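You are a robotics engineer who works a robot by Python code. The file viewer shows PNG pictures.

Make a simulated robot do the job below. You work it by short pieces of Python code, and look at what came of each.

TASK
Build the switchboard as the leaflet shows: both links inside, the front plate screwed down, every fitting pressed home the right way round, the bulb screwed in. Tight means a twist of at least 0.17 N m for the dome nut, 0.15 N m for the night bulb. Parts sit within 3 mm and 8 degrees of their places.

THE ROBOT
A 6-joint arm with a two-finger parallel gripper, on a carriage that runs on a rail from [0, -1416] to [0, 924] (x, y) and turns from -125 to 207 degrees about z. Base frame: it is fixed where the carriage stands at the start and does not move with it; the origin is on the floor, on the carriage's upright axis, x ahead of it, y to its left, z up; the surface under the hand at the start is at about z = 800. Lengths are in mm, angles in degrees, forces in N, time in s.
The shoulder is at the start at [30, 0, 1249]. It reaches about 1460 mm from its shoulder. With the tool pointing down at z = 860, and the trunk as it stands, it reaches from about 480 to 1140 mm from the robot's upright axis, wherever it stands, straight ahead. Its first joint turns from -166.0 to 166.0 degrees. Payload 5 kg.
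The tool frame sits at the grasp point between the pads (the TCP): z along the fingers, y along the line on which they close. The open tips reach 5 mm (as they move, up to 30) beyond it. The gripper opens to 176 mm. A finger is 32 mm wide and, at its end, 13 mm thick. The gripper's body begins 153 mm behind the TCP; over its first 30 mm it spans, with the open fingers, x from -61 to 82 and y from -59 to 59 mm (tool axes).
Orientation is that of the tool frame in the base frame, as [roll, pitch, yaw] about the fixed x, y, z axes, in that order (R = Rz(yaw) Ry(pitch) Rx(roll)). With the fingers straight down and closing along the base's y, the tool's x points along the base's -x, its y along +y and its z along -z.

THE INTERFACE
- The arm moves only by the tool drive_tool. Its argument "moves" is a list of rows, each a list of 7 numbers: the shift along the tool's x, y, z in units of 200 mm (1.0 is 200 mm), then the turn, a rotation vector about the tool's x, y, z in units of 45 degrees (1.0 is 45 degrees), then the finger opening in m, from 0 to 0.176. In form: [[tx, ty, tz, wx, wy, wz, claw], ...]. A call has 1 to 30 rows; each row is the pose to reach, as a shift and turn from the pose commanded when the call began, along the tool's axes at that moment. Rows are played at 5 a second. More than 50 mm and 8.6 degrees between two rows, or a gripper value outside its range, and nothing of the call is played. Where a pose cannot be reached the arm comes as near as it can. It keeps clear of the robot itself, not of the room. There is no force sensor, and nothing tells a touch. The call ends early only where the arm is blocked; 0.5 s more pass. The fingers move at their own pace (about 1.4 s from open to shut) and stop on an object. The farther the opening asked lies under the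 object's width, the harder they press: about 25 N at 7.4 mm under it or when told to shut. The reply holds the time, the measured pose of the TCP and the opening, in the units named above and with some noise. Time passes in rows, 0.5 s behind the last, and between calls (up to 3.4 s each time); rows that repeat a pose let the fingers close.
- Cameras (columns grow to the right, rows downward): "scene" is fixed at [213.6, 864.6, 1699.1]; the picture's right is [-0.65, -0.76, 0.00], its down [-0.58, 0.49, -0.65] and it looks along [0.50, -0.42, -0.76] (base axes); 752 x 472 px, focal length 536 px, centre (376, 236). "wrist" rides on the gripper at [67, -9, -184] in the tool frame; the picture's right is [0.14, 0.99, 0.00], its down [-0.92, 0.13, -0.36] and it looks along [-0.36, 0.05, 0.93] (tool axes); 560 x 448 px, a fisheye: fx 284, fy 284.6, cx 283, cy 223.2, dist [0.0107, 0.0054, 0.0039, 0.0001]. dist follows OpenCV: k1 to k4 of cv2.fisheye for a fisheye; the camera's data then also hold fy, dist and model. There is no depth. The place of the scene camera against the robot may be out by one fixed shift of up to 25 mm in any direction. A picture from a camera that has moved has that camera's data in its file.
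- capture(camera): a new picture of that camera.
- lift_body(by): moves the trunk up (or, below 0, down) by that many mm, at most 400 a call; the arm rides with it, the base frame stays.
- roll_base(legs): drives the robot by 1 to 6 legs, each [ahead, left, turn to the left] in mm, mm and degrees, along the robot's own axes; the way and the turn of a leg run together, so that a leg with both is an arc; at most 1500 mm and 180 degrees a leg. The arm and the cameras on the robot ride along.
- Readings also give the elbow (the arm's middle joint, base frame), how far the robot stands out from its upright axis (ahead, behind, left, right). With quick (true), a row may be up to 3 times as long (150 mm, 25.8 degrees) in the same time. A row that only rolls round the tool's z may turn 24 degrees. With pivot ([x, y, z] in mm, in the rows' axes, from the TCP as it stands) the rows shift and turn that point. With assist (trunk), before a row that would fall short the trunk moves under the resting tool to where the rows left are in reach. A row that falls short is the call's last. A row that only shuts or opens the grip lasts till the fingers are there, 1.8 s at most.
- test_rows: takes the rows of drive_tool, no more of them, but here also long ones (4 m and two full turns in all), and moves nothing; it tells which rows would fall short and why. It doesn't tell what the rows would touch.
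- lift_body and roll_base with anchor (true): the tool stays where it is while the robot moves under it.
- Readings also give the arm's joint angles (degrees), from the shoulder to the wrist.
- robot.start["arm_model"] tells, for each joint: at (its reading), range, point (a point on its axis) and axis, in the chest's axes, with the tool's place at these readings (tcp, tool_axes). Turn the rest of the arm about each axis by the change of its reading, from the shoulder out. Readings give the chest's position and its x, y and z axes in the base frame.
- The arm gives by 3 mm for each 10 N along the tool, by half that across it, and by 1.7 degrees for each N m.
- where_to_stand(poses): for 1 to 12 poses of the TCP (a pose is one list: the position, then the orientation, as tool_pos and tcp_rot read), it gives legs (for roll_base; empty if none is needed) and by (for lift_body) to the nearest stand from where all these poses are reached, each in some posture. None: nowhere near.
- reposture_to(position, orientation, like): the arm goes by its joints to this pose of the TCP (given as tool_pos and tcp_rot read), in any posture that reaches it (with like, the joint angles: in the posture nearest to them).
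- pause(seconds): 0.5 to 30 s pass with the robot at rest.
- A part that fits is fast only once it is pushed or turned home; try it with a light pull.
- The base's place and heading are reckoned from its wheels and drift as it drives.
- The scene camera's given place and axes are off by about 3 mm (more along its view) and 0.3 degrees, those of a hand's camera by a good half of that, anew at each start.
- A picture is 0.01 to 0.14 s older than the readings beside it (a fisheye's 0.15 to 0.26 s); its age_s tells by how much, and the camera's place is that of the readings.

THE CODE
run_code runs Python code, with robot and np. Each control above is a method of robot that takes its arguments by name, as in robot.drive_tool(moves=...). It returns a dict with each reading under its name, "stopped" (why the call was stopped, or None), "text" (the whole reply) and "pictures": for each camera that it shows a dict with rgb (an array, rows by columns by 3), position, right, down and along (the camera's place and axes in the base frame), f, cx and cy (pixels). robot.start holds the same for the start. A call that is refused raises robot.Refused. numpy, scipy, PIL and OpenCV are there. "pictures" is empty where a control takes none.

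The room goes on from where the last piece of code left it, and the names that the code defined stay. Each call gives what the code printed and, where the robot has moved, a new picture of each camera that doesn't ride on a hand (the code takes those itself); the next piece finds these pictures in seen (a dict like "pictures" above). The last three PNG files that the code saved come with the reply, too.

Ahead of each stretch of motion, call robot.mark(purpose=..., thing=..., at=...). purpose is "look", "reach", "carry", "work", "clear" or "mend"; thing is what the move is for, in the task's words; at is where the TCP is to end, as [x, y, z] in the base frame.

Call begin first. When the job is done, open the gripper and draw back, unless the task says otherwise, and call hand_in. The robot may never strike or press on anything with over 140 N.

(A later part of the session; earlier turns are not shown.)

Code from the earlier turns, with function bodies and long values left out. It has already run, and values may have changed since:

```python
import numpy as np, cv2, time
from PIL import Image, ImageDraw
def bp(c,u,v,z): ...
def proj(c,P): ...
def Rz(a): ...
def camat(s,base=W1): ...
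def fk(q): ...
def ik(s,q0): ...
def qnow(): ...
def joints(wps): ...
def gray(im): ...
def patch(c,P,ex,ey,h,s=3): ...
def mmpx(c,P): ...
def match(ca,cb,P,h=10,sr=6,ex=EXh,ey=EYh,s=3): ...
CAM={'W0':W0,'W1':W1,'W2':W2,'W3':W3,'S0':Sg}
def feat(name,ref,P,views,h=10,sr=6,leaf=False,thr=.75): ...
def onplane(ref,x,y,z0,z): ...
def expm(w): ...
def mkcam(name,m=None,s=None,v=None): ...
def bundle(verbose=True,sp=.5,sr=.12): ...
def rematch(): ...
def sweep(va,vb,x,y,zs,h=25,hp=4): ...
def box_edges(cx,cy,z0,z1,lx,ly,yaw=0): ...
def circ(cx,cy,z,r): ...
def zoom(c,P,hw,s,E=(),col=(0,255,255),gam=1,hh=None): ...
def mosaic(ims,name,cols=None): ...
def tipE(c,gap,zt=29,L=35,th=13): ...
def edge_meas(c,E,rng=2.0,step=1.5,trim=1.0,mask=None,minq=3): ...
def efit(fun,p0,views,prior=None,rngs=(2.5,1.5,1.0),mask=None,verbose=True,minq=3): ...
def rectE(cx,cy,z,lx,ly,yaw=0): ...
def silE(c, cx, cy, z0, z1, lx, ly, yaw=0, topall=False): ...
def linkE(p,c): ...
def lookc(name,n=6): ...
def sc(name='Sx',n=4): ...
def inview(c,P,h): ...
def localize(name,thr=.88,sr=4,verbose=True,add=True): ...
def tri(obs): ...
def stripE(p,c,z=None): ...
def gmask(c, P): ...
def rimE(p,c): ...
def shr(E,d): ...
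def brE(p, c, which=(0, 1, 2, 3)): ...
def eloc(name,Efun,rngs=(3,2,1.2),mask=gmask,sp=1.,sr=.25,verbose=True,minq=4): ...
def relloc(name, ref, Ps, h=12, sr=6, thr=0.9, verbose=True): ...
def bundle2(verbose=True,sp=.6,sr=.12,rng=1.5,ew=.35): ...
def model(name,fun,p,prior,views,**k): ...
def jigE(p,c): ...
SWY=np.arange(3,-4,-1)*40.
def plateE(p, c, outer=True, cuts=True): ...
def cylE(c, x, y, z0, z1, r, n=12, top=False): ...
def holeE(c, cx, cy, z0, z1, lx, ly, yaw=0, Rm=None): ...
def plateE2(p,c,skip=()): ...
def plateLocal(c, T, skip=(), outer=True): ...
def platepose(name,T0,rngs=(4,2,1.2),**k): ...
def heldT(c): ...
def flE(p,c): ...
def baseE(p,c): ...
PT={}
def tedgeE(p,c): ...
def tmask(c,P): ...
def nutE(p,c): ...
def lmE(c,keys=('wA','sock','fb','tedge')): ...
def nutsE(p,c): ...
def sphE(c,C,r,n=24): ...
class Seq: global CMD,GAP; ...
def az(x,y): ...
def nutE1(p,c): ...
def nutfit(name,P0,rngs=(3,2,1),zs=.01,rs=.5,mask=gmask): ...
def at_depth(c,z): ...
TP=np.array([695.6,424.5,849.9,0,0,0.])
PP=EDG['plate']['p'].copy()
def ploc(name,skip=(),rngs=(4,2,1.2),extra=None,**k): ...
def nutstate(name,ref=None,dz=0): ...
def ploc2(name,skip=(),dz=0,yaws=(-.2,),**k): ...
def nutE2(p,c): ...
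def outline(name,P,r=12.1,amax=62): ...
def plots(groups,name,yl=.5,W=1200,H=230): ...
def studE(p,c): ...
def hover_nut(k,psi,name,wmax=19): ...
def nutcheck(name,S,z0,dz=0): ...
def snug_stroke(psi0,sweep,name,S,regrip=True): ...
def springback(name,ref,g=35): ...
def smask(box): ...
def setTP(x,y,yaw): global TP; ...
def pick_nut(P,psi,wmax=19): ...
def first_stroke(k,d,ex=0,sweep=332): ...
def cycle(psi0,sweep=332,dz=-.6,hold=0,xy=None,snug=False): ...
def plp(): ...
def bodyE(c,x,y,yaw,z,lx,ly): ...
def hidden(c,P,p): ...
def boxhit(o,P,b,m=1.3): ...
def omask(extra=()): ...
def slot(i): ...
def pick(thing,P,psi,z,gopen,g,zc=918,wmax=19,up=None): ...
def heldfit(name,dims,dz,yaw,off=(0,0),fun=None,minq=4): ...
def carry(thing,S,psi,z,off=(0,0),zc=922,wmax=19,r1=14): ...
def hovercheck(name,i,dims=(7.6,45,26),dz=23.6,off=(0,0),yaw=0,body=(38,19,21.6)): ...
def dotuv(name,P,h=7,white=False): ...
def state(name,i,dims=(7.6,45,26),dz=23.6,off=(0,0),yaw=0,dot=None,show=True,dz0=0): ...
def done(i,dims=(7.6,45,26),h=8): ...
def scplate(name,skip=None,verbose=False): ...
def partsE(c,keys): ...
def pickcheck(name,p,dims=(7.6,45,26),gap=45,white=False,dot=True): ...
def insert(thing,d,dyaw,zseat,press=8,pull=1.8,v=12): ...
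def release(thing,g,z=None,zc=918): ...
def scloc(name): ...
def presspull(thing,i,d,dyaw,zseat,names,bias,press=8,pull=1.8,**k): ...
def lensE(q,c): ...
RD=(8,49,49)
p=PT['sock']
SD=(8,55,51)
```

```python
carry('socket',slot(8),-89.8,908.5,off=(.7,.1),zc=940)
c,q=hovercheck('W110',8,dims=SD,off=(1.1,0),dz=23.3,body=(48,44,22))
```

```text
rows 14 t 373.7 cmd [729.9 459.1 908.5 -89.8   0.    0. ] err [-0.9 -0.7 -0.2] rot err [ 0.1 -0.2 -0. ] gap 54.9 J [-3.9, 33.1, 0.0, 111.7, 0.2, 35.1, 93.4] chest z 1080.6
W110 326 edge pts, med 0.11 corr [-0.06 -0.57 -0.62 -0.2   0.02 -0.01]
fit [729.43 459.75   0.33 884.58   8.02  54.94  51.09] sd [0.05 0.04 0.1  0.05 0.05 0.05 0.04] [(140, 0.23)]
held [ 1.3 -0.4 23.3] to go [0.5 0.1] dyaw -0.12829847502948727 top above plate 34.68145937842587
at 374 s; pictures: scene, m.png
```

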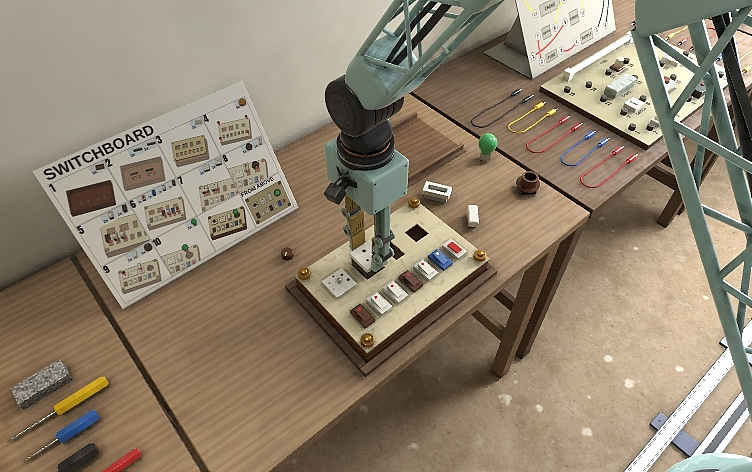

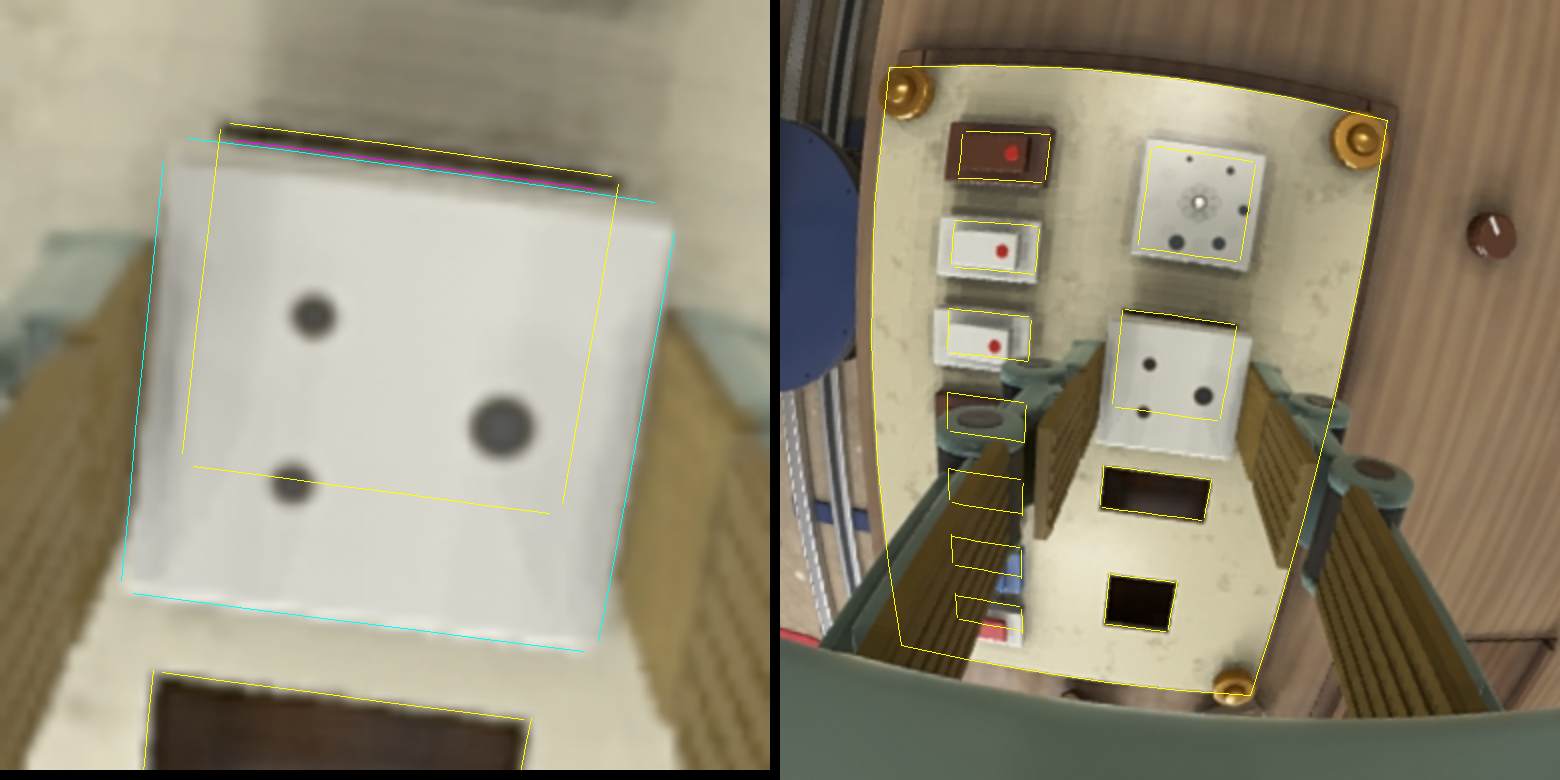

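```python
presspull('socket',8,(.2,.3),-.05,882,('W111','W112'),-.4,pull=1.8,dims=SD)
def bestviews(P,n=8,h=30):
    L=[]
    for k,c in CAM.items():
        if c.get('model')=='fisheye' and inview(c,P,h) and all(gmask(c,np.array(P)+[a,b,0]) for a,b in[(0,0),(20,0),(-20,0),(0,20),(0,-20)]):
            L.append((round(mmpx(c,P),2),k,c['position'].round()))
    L.sort(key=lambda t:t[0]); out=[]
    for l in L:
        if all(np.linalg.norm(l[2]-o[2])>25 for o in out): out.append(l)
    return out[:n]
for nm,P in [('holder',[683,17,830]),('fb',[808,187,825]),('carrier',[701,180,820]),('bulb',[812,4,840]),('knob',[886,553,815])]:
    print(nm,bestviews(P))
```

```text
rows 8 t 375.4 cmd [730.1 459.4 874.  -89.8   0.    0. ] err [-0.2 -2.1  9. ] rot err [ 0.1 -0.1  0. ] gap 54.9 J [-4.0, 35.1, 0.0, 112.2, 0.1, 32.8, 93.5] chest z 1081.3
W111 301 edge pts, med 0.11 corr [ 0.03 -0.75  8.09  0.04 -0.    0.07]
tool [730.1 458.7 882.1] cmd z 874.0 give 8.085519853010169
W112 301 edge pts, med 0.11 corr [-0.01 -0.76 -2.17  0.06 -0.02  0.07]
tool [730.1 458.7 882.1] cmd z 884.2855198530101 give -2.17254247628091
rose under pull by 0.03 of 1.8
holder [(np.float64(0.72), 'W65', array([ 617.,   61., 1019.])), (np.float64(1.0), 'W52', array([ 576.,  199., 1018.])), (np.float64(1.22), 'W72', array([ 660.,  254., 1082.])), (np.float64(1.23), 'W31', array([ 726.,  268., 1071.])), (np.float64(1.26), 'W74', array([ 665.,  287., 1066.])), (np.float64(1.33), 'W99', array([ 581.,  294., 1066.])), (np.float64(1.34), 'W34', array([ 855.,  262., 1067.])), (np.float64(1.39), 'W98', array([ 581.,  294., 1093.]))]
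fb [(np.float64(0.9), 'W46', array([ 856.,  261., 1066.])), (np.float64(0.94), 'W35', array([ 857.,  292., 1067.])), (np.float64(1.01), 'W71', array([ 599.,  158., 1019.])), (np.float64(1.25), 'W23', array([ 660.,  415., 1055.])), (np.float64(1.7), 'W70', array([ 848.,  604., 1068.])), (np.float64(1.7), 'W79', array([ 582.,  537., 1068.]))]
carrier [(np.float64(0.79), 'W71', array([ 599.,  158., 1019.])), (np.float64(0.92), 'W47', array([ 726.,  270., 1065.])), (np.float64(0.95), 'W74', array([ 665.,  287., 1066.])), (np.float64(0.97), 'W72', array([ 660.,  254., 1082.])), (np.float64(1.18), 'W23', array([ 660.,  415., 1055.])), (np.float64(1.6), 'W1', array([ 591.,  210., 1258.])), (np.float64(1.63), 'W78', array([ 582.,  536., 1091.])), (np.float64(1.75), 'W55', array([ 653.,  609., 1066.]))]
bulb [(np.float64(0.74), 'W27', array([ 886.,   84., 1018.])), (np.float64(0.83), 'W26', array([ 886.,   85., 1050.])), (np.float64(1.21), 'W46', array([ 856.,  261., 1066.])), (np.float64(1.26), 'W45', array([ 726.,  269., 1066.])), (np.float64(1.29), 'W51', array([ 858.,  290., 1067.])), (np.float64(1.53), 'W99', array([ 581.,  294., 1066.])), (np.float64(1.58), 'W98', array([ 581.,  294., 1093.]))]
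knob [(np.float64(0.74), 'W4', array([ 935.,  581., 1018.])), (np.float64(0.92), 'W3', array([ 938.,  582., 1069.])), (np.float64(0.92), 'W68', array([ 847.,  605., 1068.])), (np.float64(0.94), 'W66', array([ 860.,  575., 1081.])), (np.float64(1.05), 'W8', array([ 675.,  551., 1026.])), (np.float64(1.05), 'W109', array([ 744.,  692., 1038.])), (np.float64(1.06), 'W111', array([ 722.,  524., 1067.])), (np.float64(1.07), 'W107', array([ 739.,  466., 1065.]))]
at 376 s; pictures: scene, m.png
```

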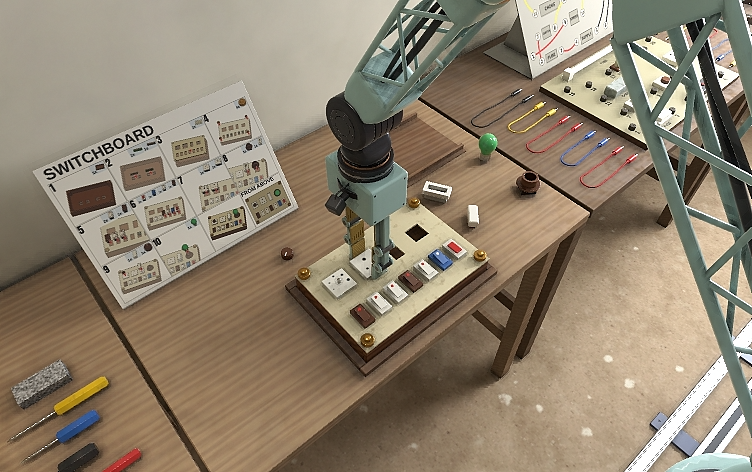

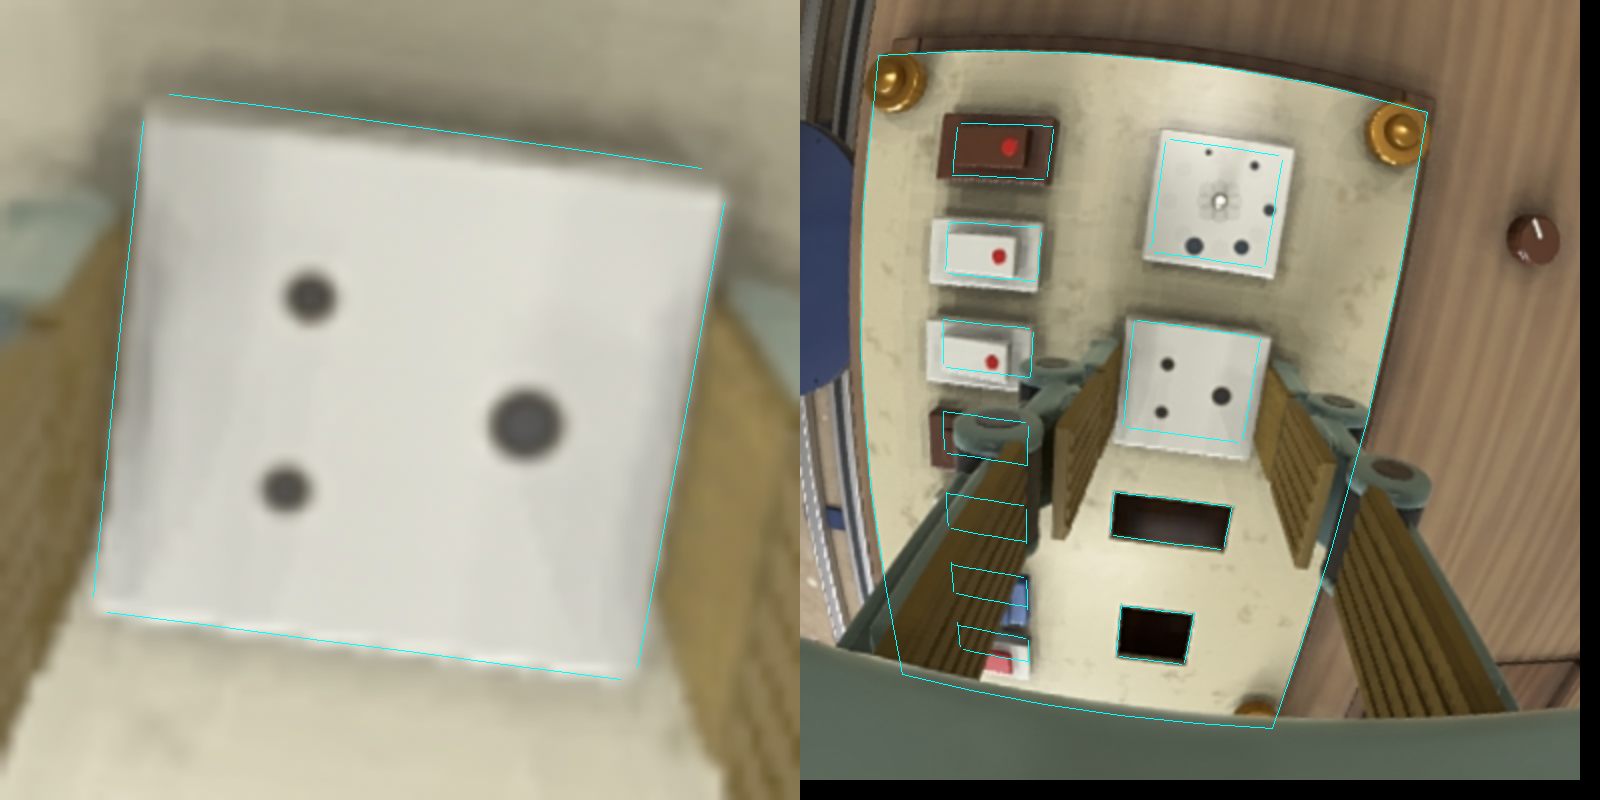

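```python
sc('S112',12)
def gal(P,vs,name,hwmm=45,px=420,E=None,gam=.75,cols=4):
    ims=[]
    for n in vs:
        c=CAM[n]; hw=int(round(hwmm/mmpx(c,P))); s=max(1,int(px/2/hw+.5))
        I=zoom(n,P,hw,s,E(c) if E else (),gam=gam).resize((px,px),Image.LANCZOS); ImageDraw.Draw(I).text((4,4),n,fill=(255,255,0)); ims.append(I)
    mosaic(ims,name,cols)
gal([808,187,818],['W46','W35','W71','W23','W27','W31','S112','W21'],'m.png')
gal([701,180,815],['W71','W47','W74','W72','W23','W102','W99','S112'],'m2.png',hwmm=42)
gal([683,17,825],['W65','W52','W72','W31','W34','W25','W1','S112'],'m3.png',hwmm=48,gam=.55)
```

```text
at 376 s; pictures: m.png, m2.png, m3.png
```

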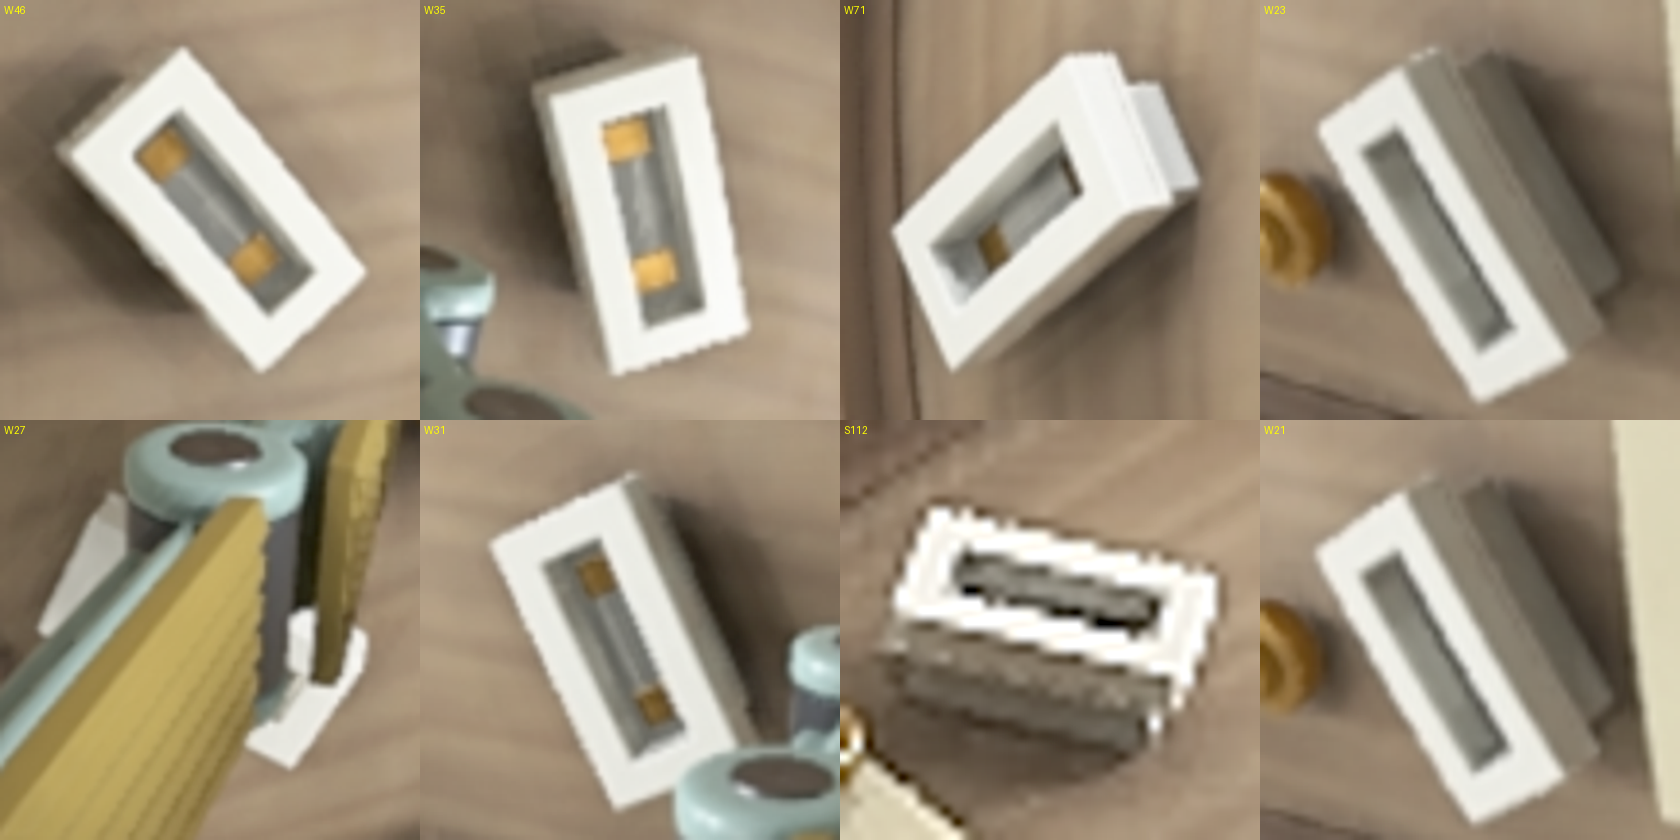

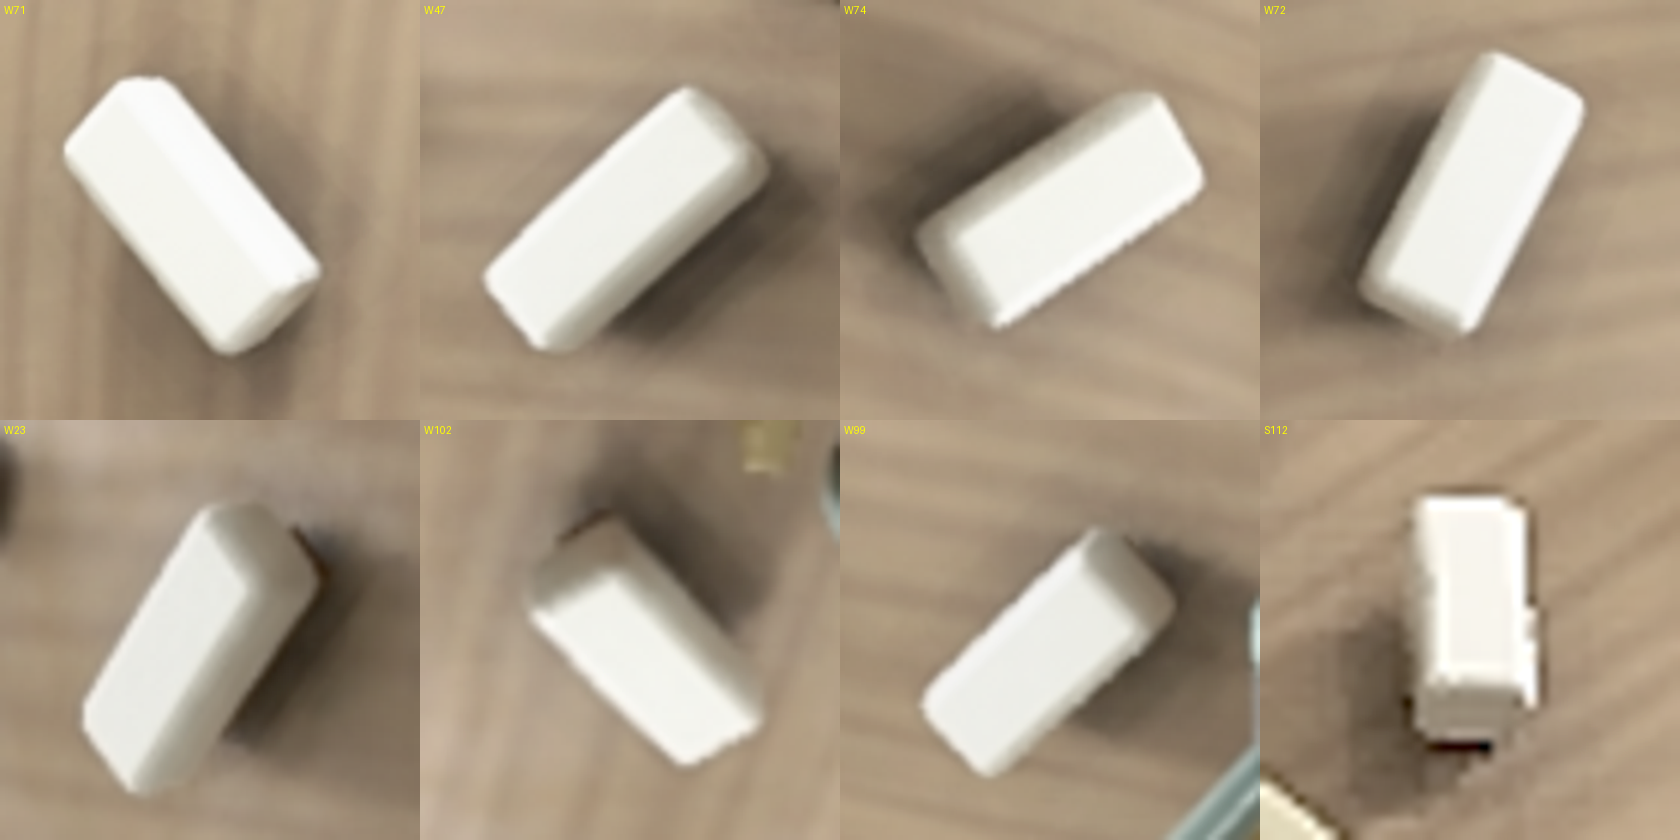

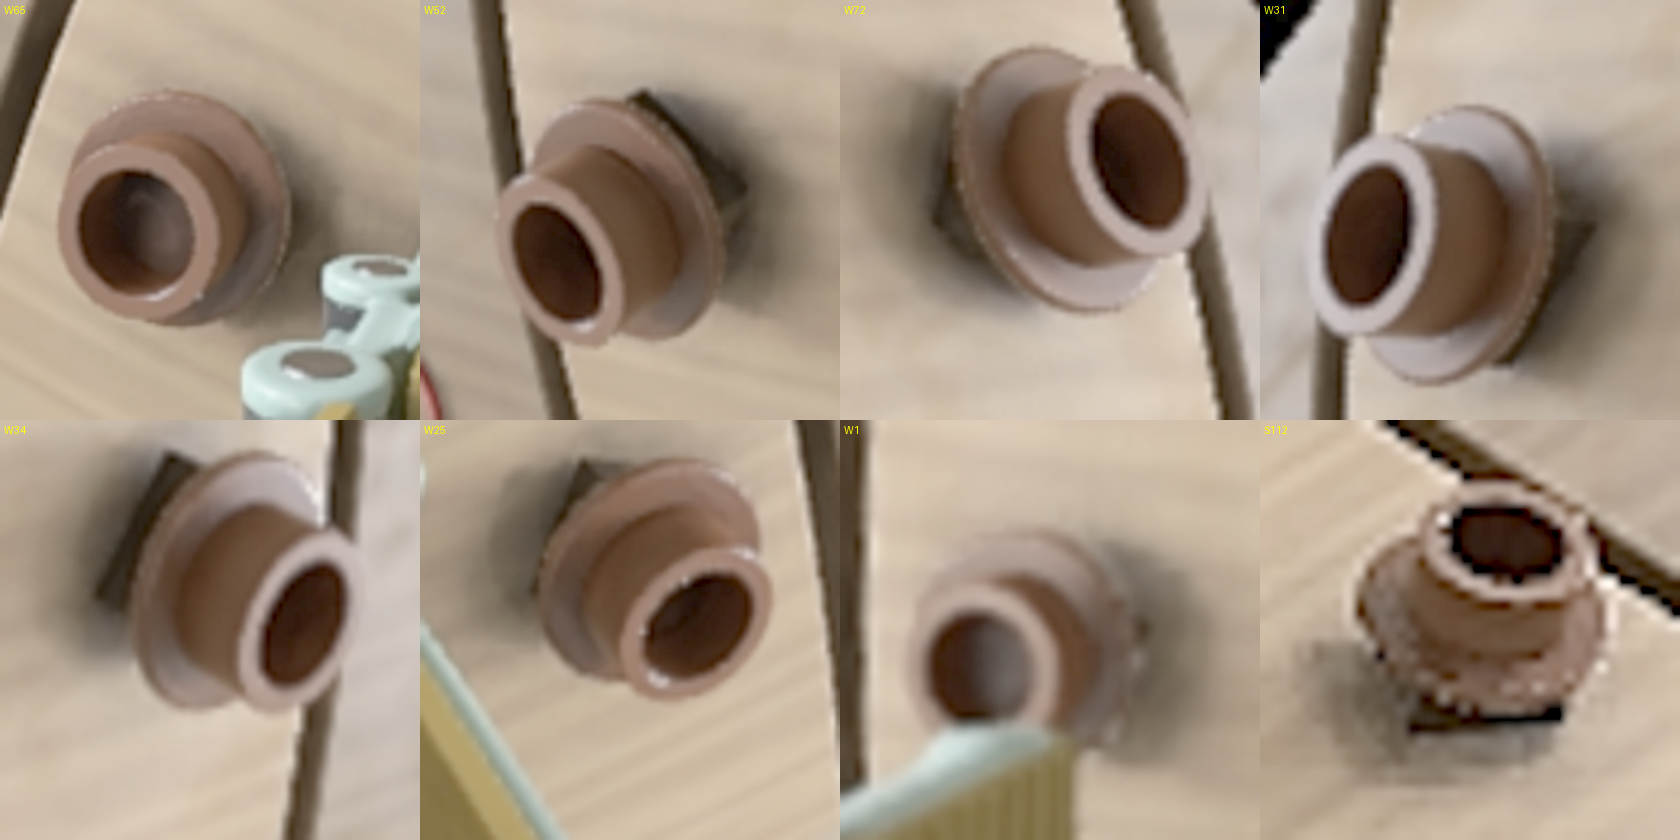

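```python
vs=['W46','W35','W71','W23','W31','S112']
f=lambda p,c: flE(p[:7],c)+shr(rectE(p[0],p[1],p[3],p[7],p[8],p[2]),1)
PT['fb']=efit(f,[808.6,187.2,30.3,830.8,13,61.5,31.8,44.6,14],vs,prior=[5,5,5,2,4,2,2,2,2],mask=gmask,minq=4,rngs=(3,2,1))
p=PT['fb']
fbody=efit(lambda q,c:bodyE(c,p[0],p[1],p[2],*q),[800,50,22],['W71','W23','W21','S112'],prior=[.3,3,3],mask=lambda c,P:gmask(c,P) and not hidden(c,P,p),minq=3)
gal([808,187,818],vs+['W21','W70'],'m.png',E=lambda c:f(p,c)+[(a,b,(255,0,255)) for a,b in bodyE(c,p[0],p[1],p[2],*fbody)])
def holdE(p,c): 
    # x,y,ztop,r out,r in,flange z0,z1,r
    E=circ(p[0],p[1],p[2],p[4])+cylE(c,p[0],p[1],p[6],p[2],p[3])[12:]
    return E+cylE(c,p[0],p[1],p[5],p[6],p[7])[:12]
vs=['W65','W52','W72','W31','W34','W25','S112']
c=CAM['W65']
h=efit(holdE,[683,17,850,18.5,13,822,826,27.5],vs,prior=[5,5,5,2,2,2,2,2],mask=gmask,minq=4,rngs=(5,3,2,1)); PT['hold']=h
gal([683,17,825],vs+['W99'],'m3.png',hwmm=48,gam=.55,E=lambda c:holdE(h,c))
```

```text
fit [809.52 187.3   30.08 830.02  12.63  61.93  31.68  45.32  14.19] sd [0.03 0.02 0.06 0.04 0.08 0.08 0.06 0.1  0.05] [(172, 0.17), (164, 0.4), (153, 0.12), (134, 0.07), (78, 0.18), (60, 0.13)]
fit [800.03  48.84  19.74] sd [0.29 0.49 0.59] [(10, 0.03), (23, 0.03), (22, 0.06), (11, 0.06)]
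fit [685.58  13.18 846.8   18.49  13.33 823.86 826.01  28.06] sd [0.05 0.06 0.07 0.06 0.04 0.14 2.   0.07] [(57, 0.27), (83, 0.13), (35, 0.54), (38, 0.57), (30, 0.48), (11, 0.34), (57, 0.62)]
at 376 s; pictures: m.png, m3.png
```

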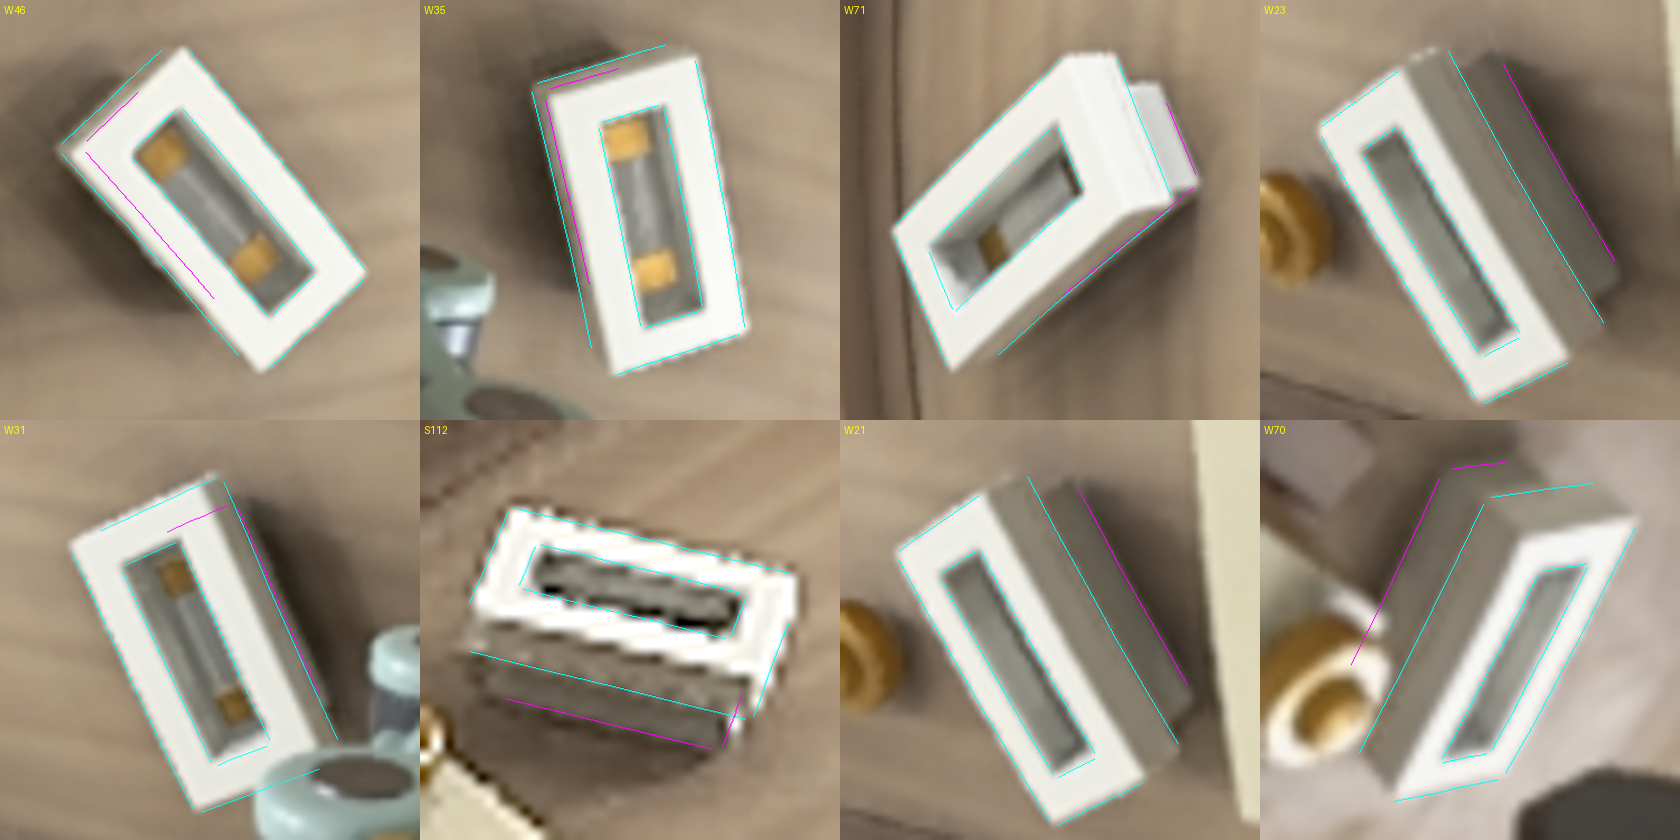

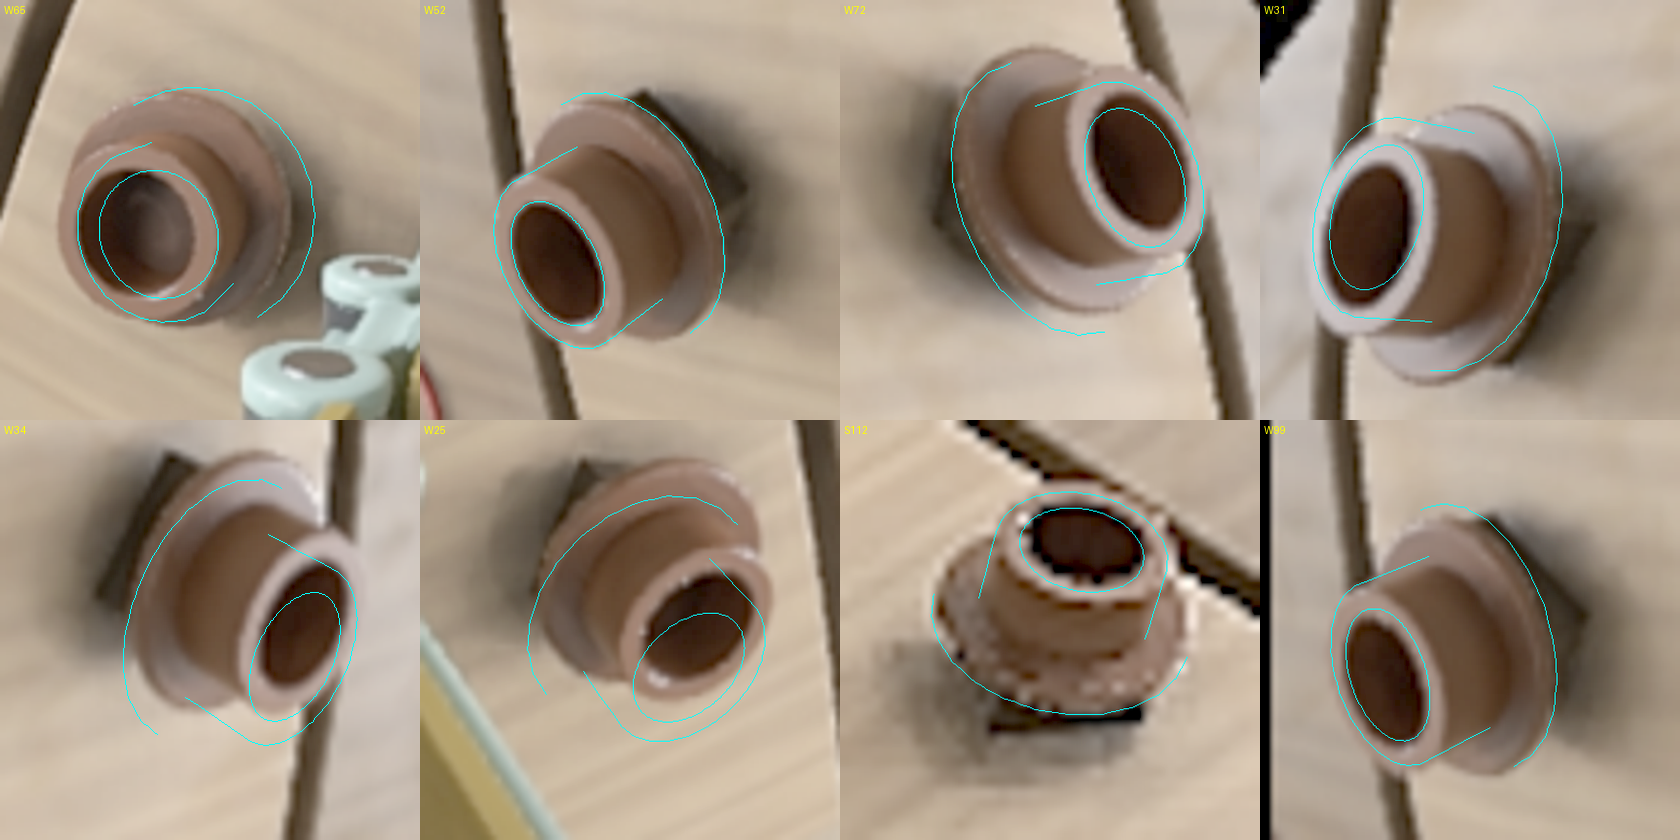

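```python
def galuv(P,n,x,y,hwmm,px=420):
    c=CAM[n]; hw=int(round(hwmm/mmpx(c,P))); u,v=np.round(proj(c,P)).astype(int); k=2*hw/px
    return np.array([u-hw-.5+(x%px)*k,v-hw-.5+(y%px)*k])
P0=[683,17,825]
ob={'W65':(137,232),'W52':(556,261),'W72':(1139,162),'W31':(1368,234),'W34':(304,624),'W25':(699,625),'S112':(1086,541)}
X=tri({n:galuv(P0,n,*xy,48) for n,xy in ob.items()}); print(X)
vs=list(ob)
h=efit(holdE,[*X,18.5,13,824,827,27],vs,prior=[5,5,5,2,2,2,.5,2],mask=gmask,minq=4,rngs=(2.5,1.5,1)); PT['hold']=h
gal([683,17,825],vs+['W99'],'m3.png',hwmm=48,gam=.55,E=lambda c:holdE(h,c))
# cut-out of the holder and fuse
for i,d in ((10,(36.2,38.1)),(9,(52.3,24.6))):
    for n in ['W94','W95','W90','W91','W110','W104','W87','W88']:
        S=slot(i); c=CAM[n]
        if inview(c,[*S,850],20) and gmask(c,[*S,850]): print(n,end=' '); efit(lambda q,c:holeE(c,q[0],q[1],846.4,849.9,q[2],q[3],.2),[*S,*d],[n],mask=gmask,minq=10)
    print('slot',S)
```

```text
[688.7   6.6 841.8]
fit [688.87   7.21 843.07  18.96  13.72 824.37 827.    28.37] sd [0.03 0.04 0.06 0.04 0.03 0.15 0.5  0.07] [(99, 0.15), (39, 0.51), (75, 0.15), (75, 0.37), (69, 0.21), (17, 0.46), (59, 0.12)]
W94 fit [730.55 327.76  36.39  36.27] sd [0.04 0.04 0.08 0.08] [(91, 0.09)]
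W95 fit [730.47 327.8   36.31  36.38] sd [0.04 0.03 0.07 0.07] [(100, 0.1)]
W90 fit [730.55 327.65  36.45  36.86] sd [0.04 0.04 0.08 0.07] [(93, 0.08)]
W91 fit [730.49 327.63  36.28  36.99] sd [0.03 0.03 0.07 0.07] [(100, 0.12)]
W110 fit [730.35 326.33  36.41  39.41] sd [22.36  0.12 44.72  0.17] [(43, 0.12)]
W87 fit [730.54 327.48  36.53  37.37] sd [0.04 0.04 0.08 0.09] [(89, 0.11)]
slot [730.4 327. ]
W90 fit [730.26 395.86  52.33  24.29] sd [0.06 0.03 0.12 0.07] [(92, 0.12)]
W91 fit [730.27 395.92  52.39  24.35] sd [0.05 0.03 0.1  0.06] [(103, 0.14)]
W110 fit [735.11 394.73  59.97  26.46] sd [47.16  0.12 42.42  0.21] [(27, 0.17)]
W104 fit [730.24 395.8   52.25  24.6 ] sd [0.05 0.03 0.09 0.06] [(100, 0.1)]
W87 fit [730.16 395.85  52.27  24.35] sd [0.05 0.03 0.11 0.06] [(94, 0.09)]
W88 fit [730.22 395.82  52.36  24.45] sd [0.05 0.03 0.1  0.05] [(106, 0.09)]
slot [730.2 395.8]
at 376 s; pictures: m3.png
```

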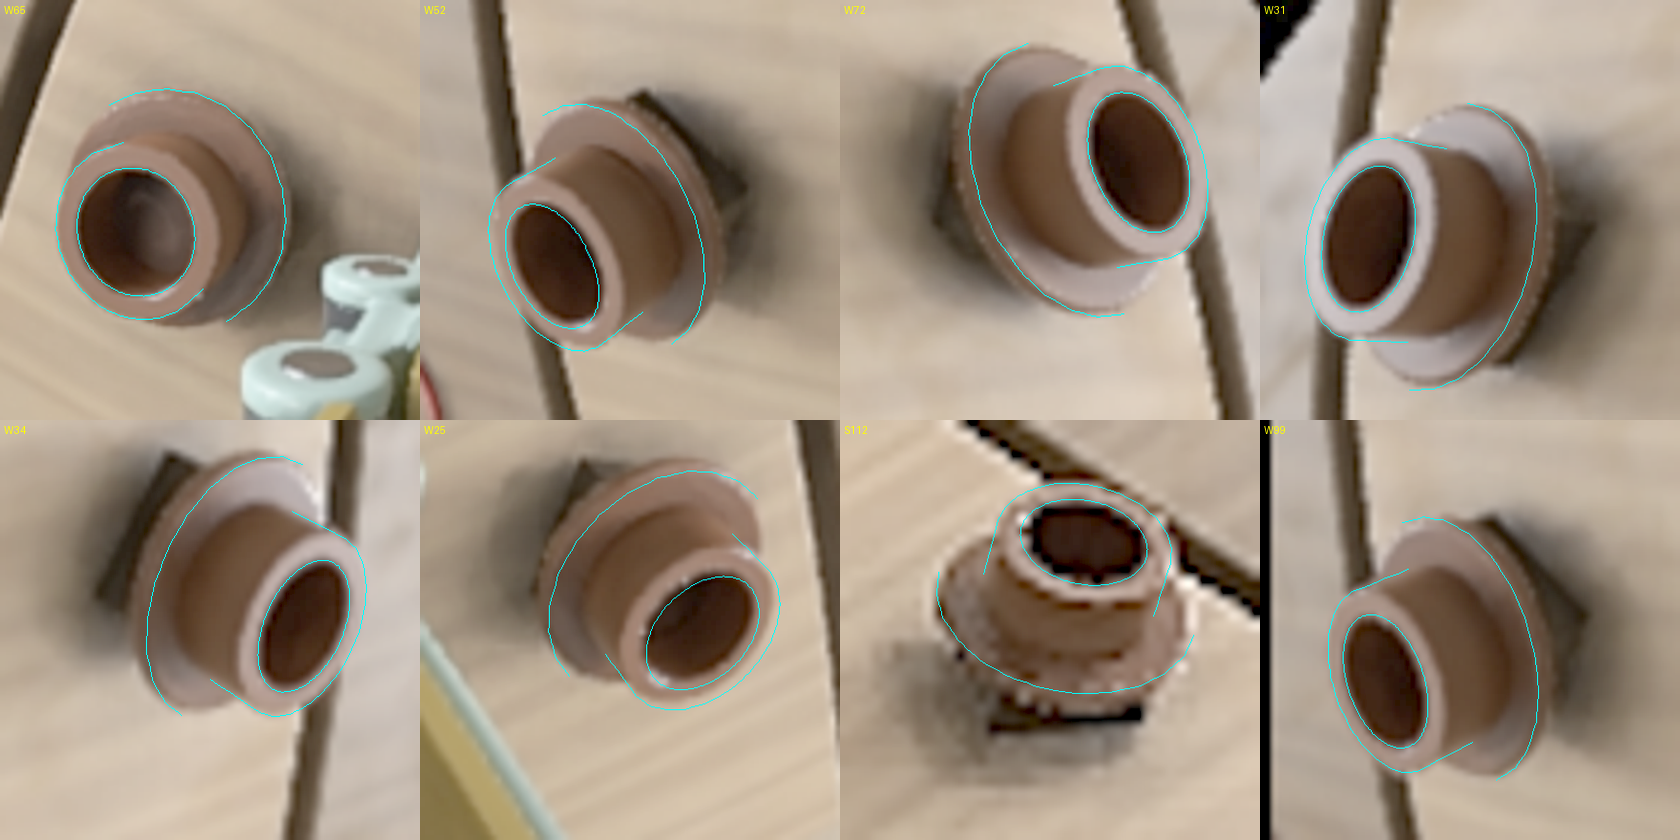

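```python
PP[19]=-96.0; PP[20]=PP[21]=36.3
def slot(i):
    l=[(-50.3,y) for y in SWY]+[(34.8,107.8),(34.8,36),(34.85,-28),(34.95,-96.0)]
    return TP[:2]+(Rz(TP[5])@np.r_[l[i],0])[:2]
vs=['W65','W52','W72','W31','W34','W25','S112','W99']
h=efit(holdE,[*h[:3],18.8,13.6,818,822,28],vs,prior=[5,5,5,2,2,2,.5,2],mask=gmask,minq=4,rngs=(2.5,1.5,1)); PT['hold']=h
HV={}
for n in vs:
    HV[n]=efit(lambda q,c:holdE(np.r_[q,h[2:]],c),h[:2],[n],mask=gmask,minq=4,rngs=(2.5,1.5,1),verbose=False)
print(HV)
cor={'W52':[(645,89),(747,188)],'W31':[(1596,226),(1508,367)],'W34':[(170,450),(95,596)],'W25':[(583,458)],'S112':[(990,733),(1142,719)],'W99':[(1494,514),(1590,616)],'W72':[(931,222),(951,88)]}
for n,L in cor.items():
    Q=[bp(CAM[n],*galuv(P0,n,*xy,48),800)[:2]-HV[n] for xy in L]
    print(n,[(np.hypot(*q).round(1),np.degrees(np.arctan2(q[1],q[0])).round(1)) for q in Q], (np.linalg.norm(Q[0]-Q[1]).round(1),(np.degrees(np.arctan2(*(Q[0]-Q[1])[::-1]))%90).round(1)) if len(Q)>1 else '')
gal(P0,vs,'m3.png',hwmm=48,gam=.55,E=lambda c:holdE(np.r_[HV[[n for n in vs if CAM[n] is c][0]],h[2:]],c))
```

```text
fit [688.91   7.28 843.22  18.88  13.7  818.33 822.    27.73] sd [0.03 0.04 0.06 0.03 0.03 0.13 0.5  0.07] [(113, 0.21), (34, 0.47), (83, 0.11), (82, 0.31), (78, 0.21), (11, 0.64), (60, 0.16), (76, 0.19)]
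{'W65': array([688.9,   7.3]), 'W52': array([688. ,   9.1]), 'W72': array([689. ,   7.3]), 'W31': array([688.3,   7.3]), 'W34': array([689.3,   7.6]), 'W25': array([691.2,   8.2]), 'S112': array([688.3,   6.9]), 'W99': array([689.2,   6.9])}
W52 [(np.float64(23.5), np.float64(-164.8)), (np.float64(21.8), np.float64(97.1))] (np.float64(34.2), np.float64(54.3))
W31 [(np.float64(22.7), np.float64(102.1)), (np.float64(23.7), np.float64(2.0))] (np.float64(35.6), np.float64(53.2))
W34 [(np.float64(22.4), np.float64(2.8)), (np.float64(22.4), np.float64(104.1))] (np.float64(34.7), np.float64(53.5))
W25 [(np.float64(22.1), np.float64(5.5))] 
S112 [(np.float64(22.1), np.float64(95.4)), (np.float64(22.6), np.float64(-161.1))] (np.float64(35.1), np.float64(56.6))
W99 [(np.float64(23.7), np.float64(-164.7)), (np.float64(22.1), np.float64(97.5))] (np.float64(34.6), np.float64(54.7))
W72 [(np.float64(22.9), np.float64(97.6)), (np.float64(25.8), np.float64(14.2))] (np.float64(32.4), np.float64(59.7))
at 376 s; pictures: m3.png
```

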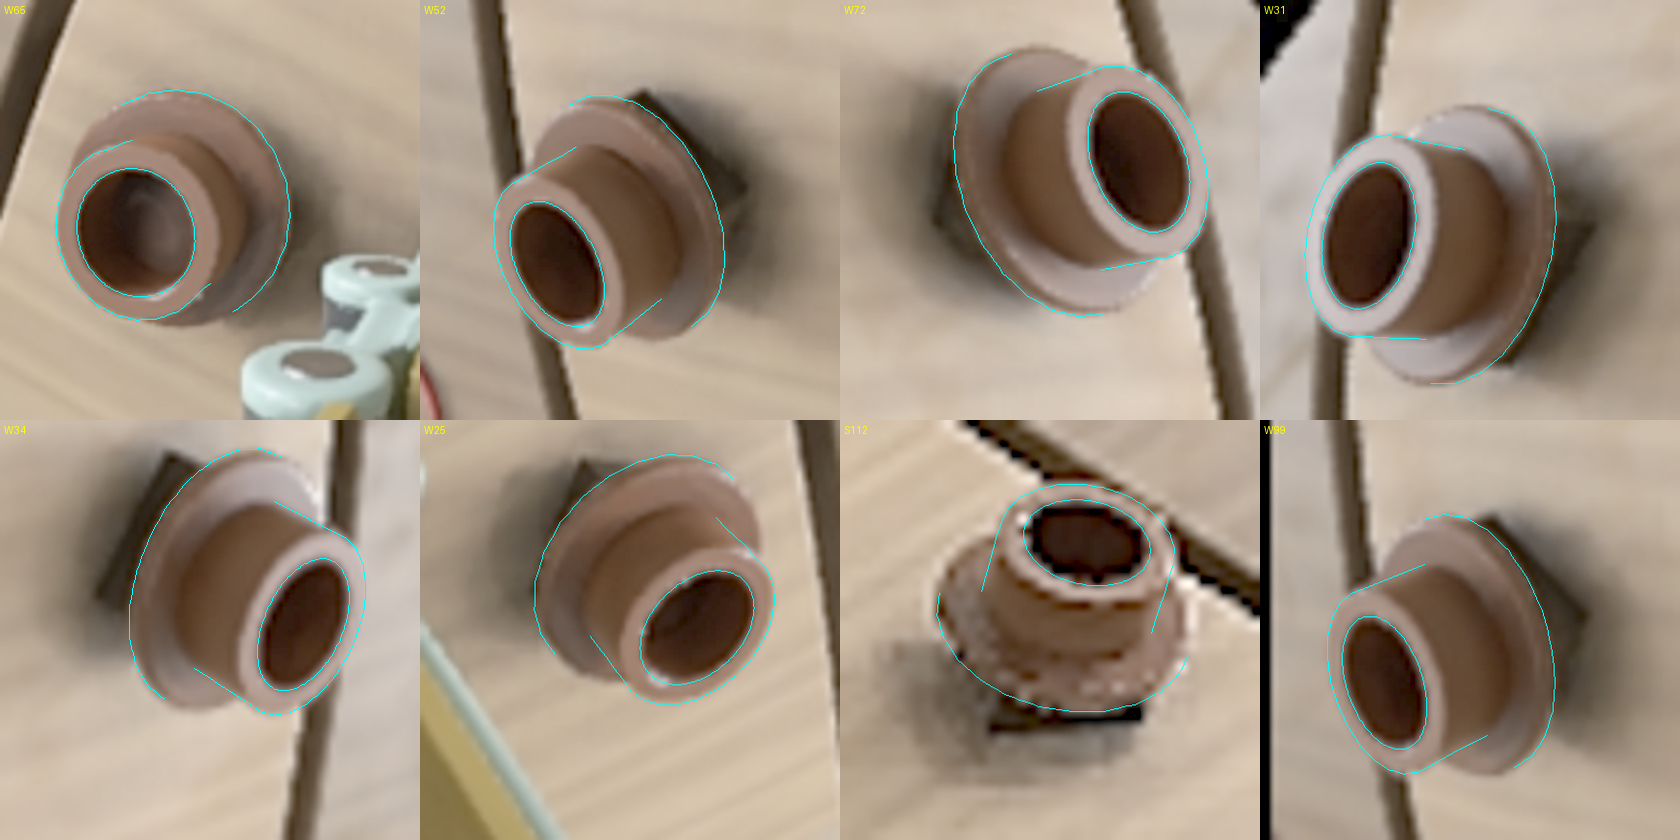

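```python
def hmask(xy):
    def m(c,P):
        if not gmask(c,P): return False
        o=c['position']
        for z in (818.3,822):
            q=o+(np.array(P)-o)*(z-o[2])/(P[2]-o[2])
            if np.linalg.norm(q[:2]-xy)<27.8+1.3*mmpx(c,P): return False
        return True
    return m
for n in ['W52','W31','W34','S112','W99','W72','W25','W98','W100','W74','W45','W47','W46','S109','S105']:
    xy=HV[n] if n in HV else efit(lambda q,c:holdE(np.r_[q,h[2:]],c),h[:2],[n],mask=gmask,minq=4,rngs=(2.5,1.5,1),verbose=False)
    def f(q,c):
        E=silE(c,xy[0],xy[1],q[1],q[1]+10,34,34,q[0]); return shr([e for e in E if e[0][2]<q[1]+1],1)
    try: print(n,xy,end=' '); efit(f,[54.5,802],[n],prior=[5,3],mask=hmask(xy),minq=3,rngs=(1.5,1))
    except Exception as e: print(e)
vs=['W71','W47','W74','W72','W23','W102','W99','S112']
PT['fc']=pc=efit(flE,[701,180,-44,828,14,55,21],vs,prior=[5,5,5,4,4,4,4],mask=gmask,minq=4,rngs=(4,2.5,1.5,1))
gal([701,180,815],vs,'m2.png',hwmm=42,E=lambda c:flE(pc,c))
```

```text
W52 [688.    9.1] fit [ 54.85 801.86] sd [0.61 0.11] [(23, 0.08)]
W31 [688.3   7.3] fit [ 54.58 801.46] sd [0.6  0.17] [(16, 0.14)]
W34 [689.3   7.6] fit [ 53.61 801.4 ] sd [0.79 0.12] [(17, 0.06)]
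S112 [688.3   6.9] fit [ 55.89 801.58] sd [1.78 0.35] [(9, 0.11)]
W99 [689.2   6.9] fit [ 55.22 801.66] sd [0.72 0.13] [(17, 0.09)]
W72 [689.    7.3] fit [ 53.16 800.82] sd [0.87 0.28] [(7, 0.07)]
W25 [691.2   8.2] fit [ 52.28 801.69] sd [0.69 0.34] [(5, 0.09)]
W98 [689.    7.2] fit [ 55.44 801.65] sd [0.77 0.16] [(13, 0.04)]
W100 [689.2   7. ] fit [ 56.   801.55] sd [0.73 0.13] [(17, 0.05)]
W74 [687.1   7.7] fit [ 54.43 801.25] sd [0.62 0.14] [(19, 0.08)]
W45 [688.7   7.5] fit [ 54.84 800.98] sd [0.63 0.15] [(16, 0.11)]
W47 [688.8   7.4] fit [ 53.63 801.35] sd [0.72 0.17] [(17, 0.28)]
W46 [689.    7.1] fit [ 53.87 801.3 ] sd [0.84 0.12] [(15, 0.06)]
S109 [687.5   6.8] fit [ 51.39 801.19] sd [1.82 0.47] [(5, 0.05)]
S105 [681.4  14.8] fit [ 58.43 803.17] sd [2.71 0.82] [(6, 0.38)]
fit [703.77 179.72 -44.3  824.87  11.79  54.01  22.2 ] sd [0.03 0.03 0.07 0.1  0.18 0.1  0.07] [(104, 0.06), (93, 0.22), (66, 0.79), (89, 0.16), (66, 0.34), (1, 0.2), (29, 0.15), (19, 0.25)]
at 376 s; pictures: m2.png
```

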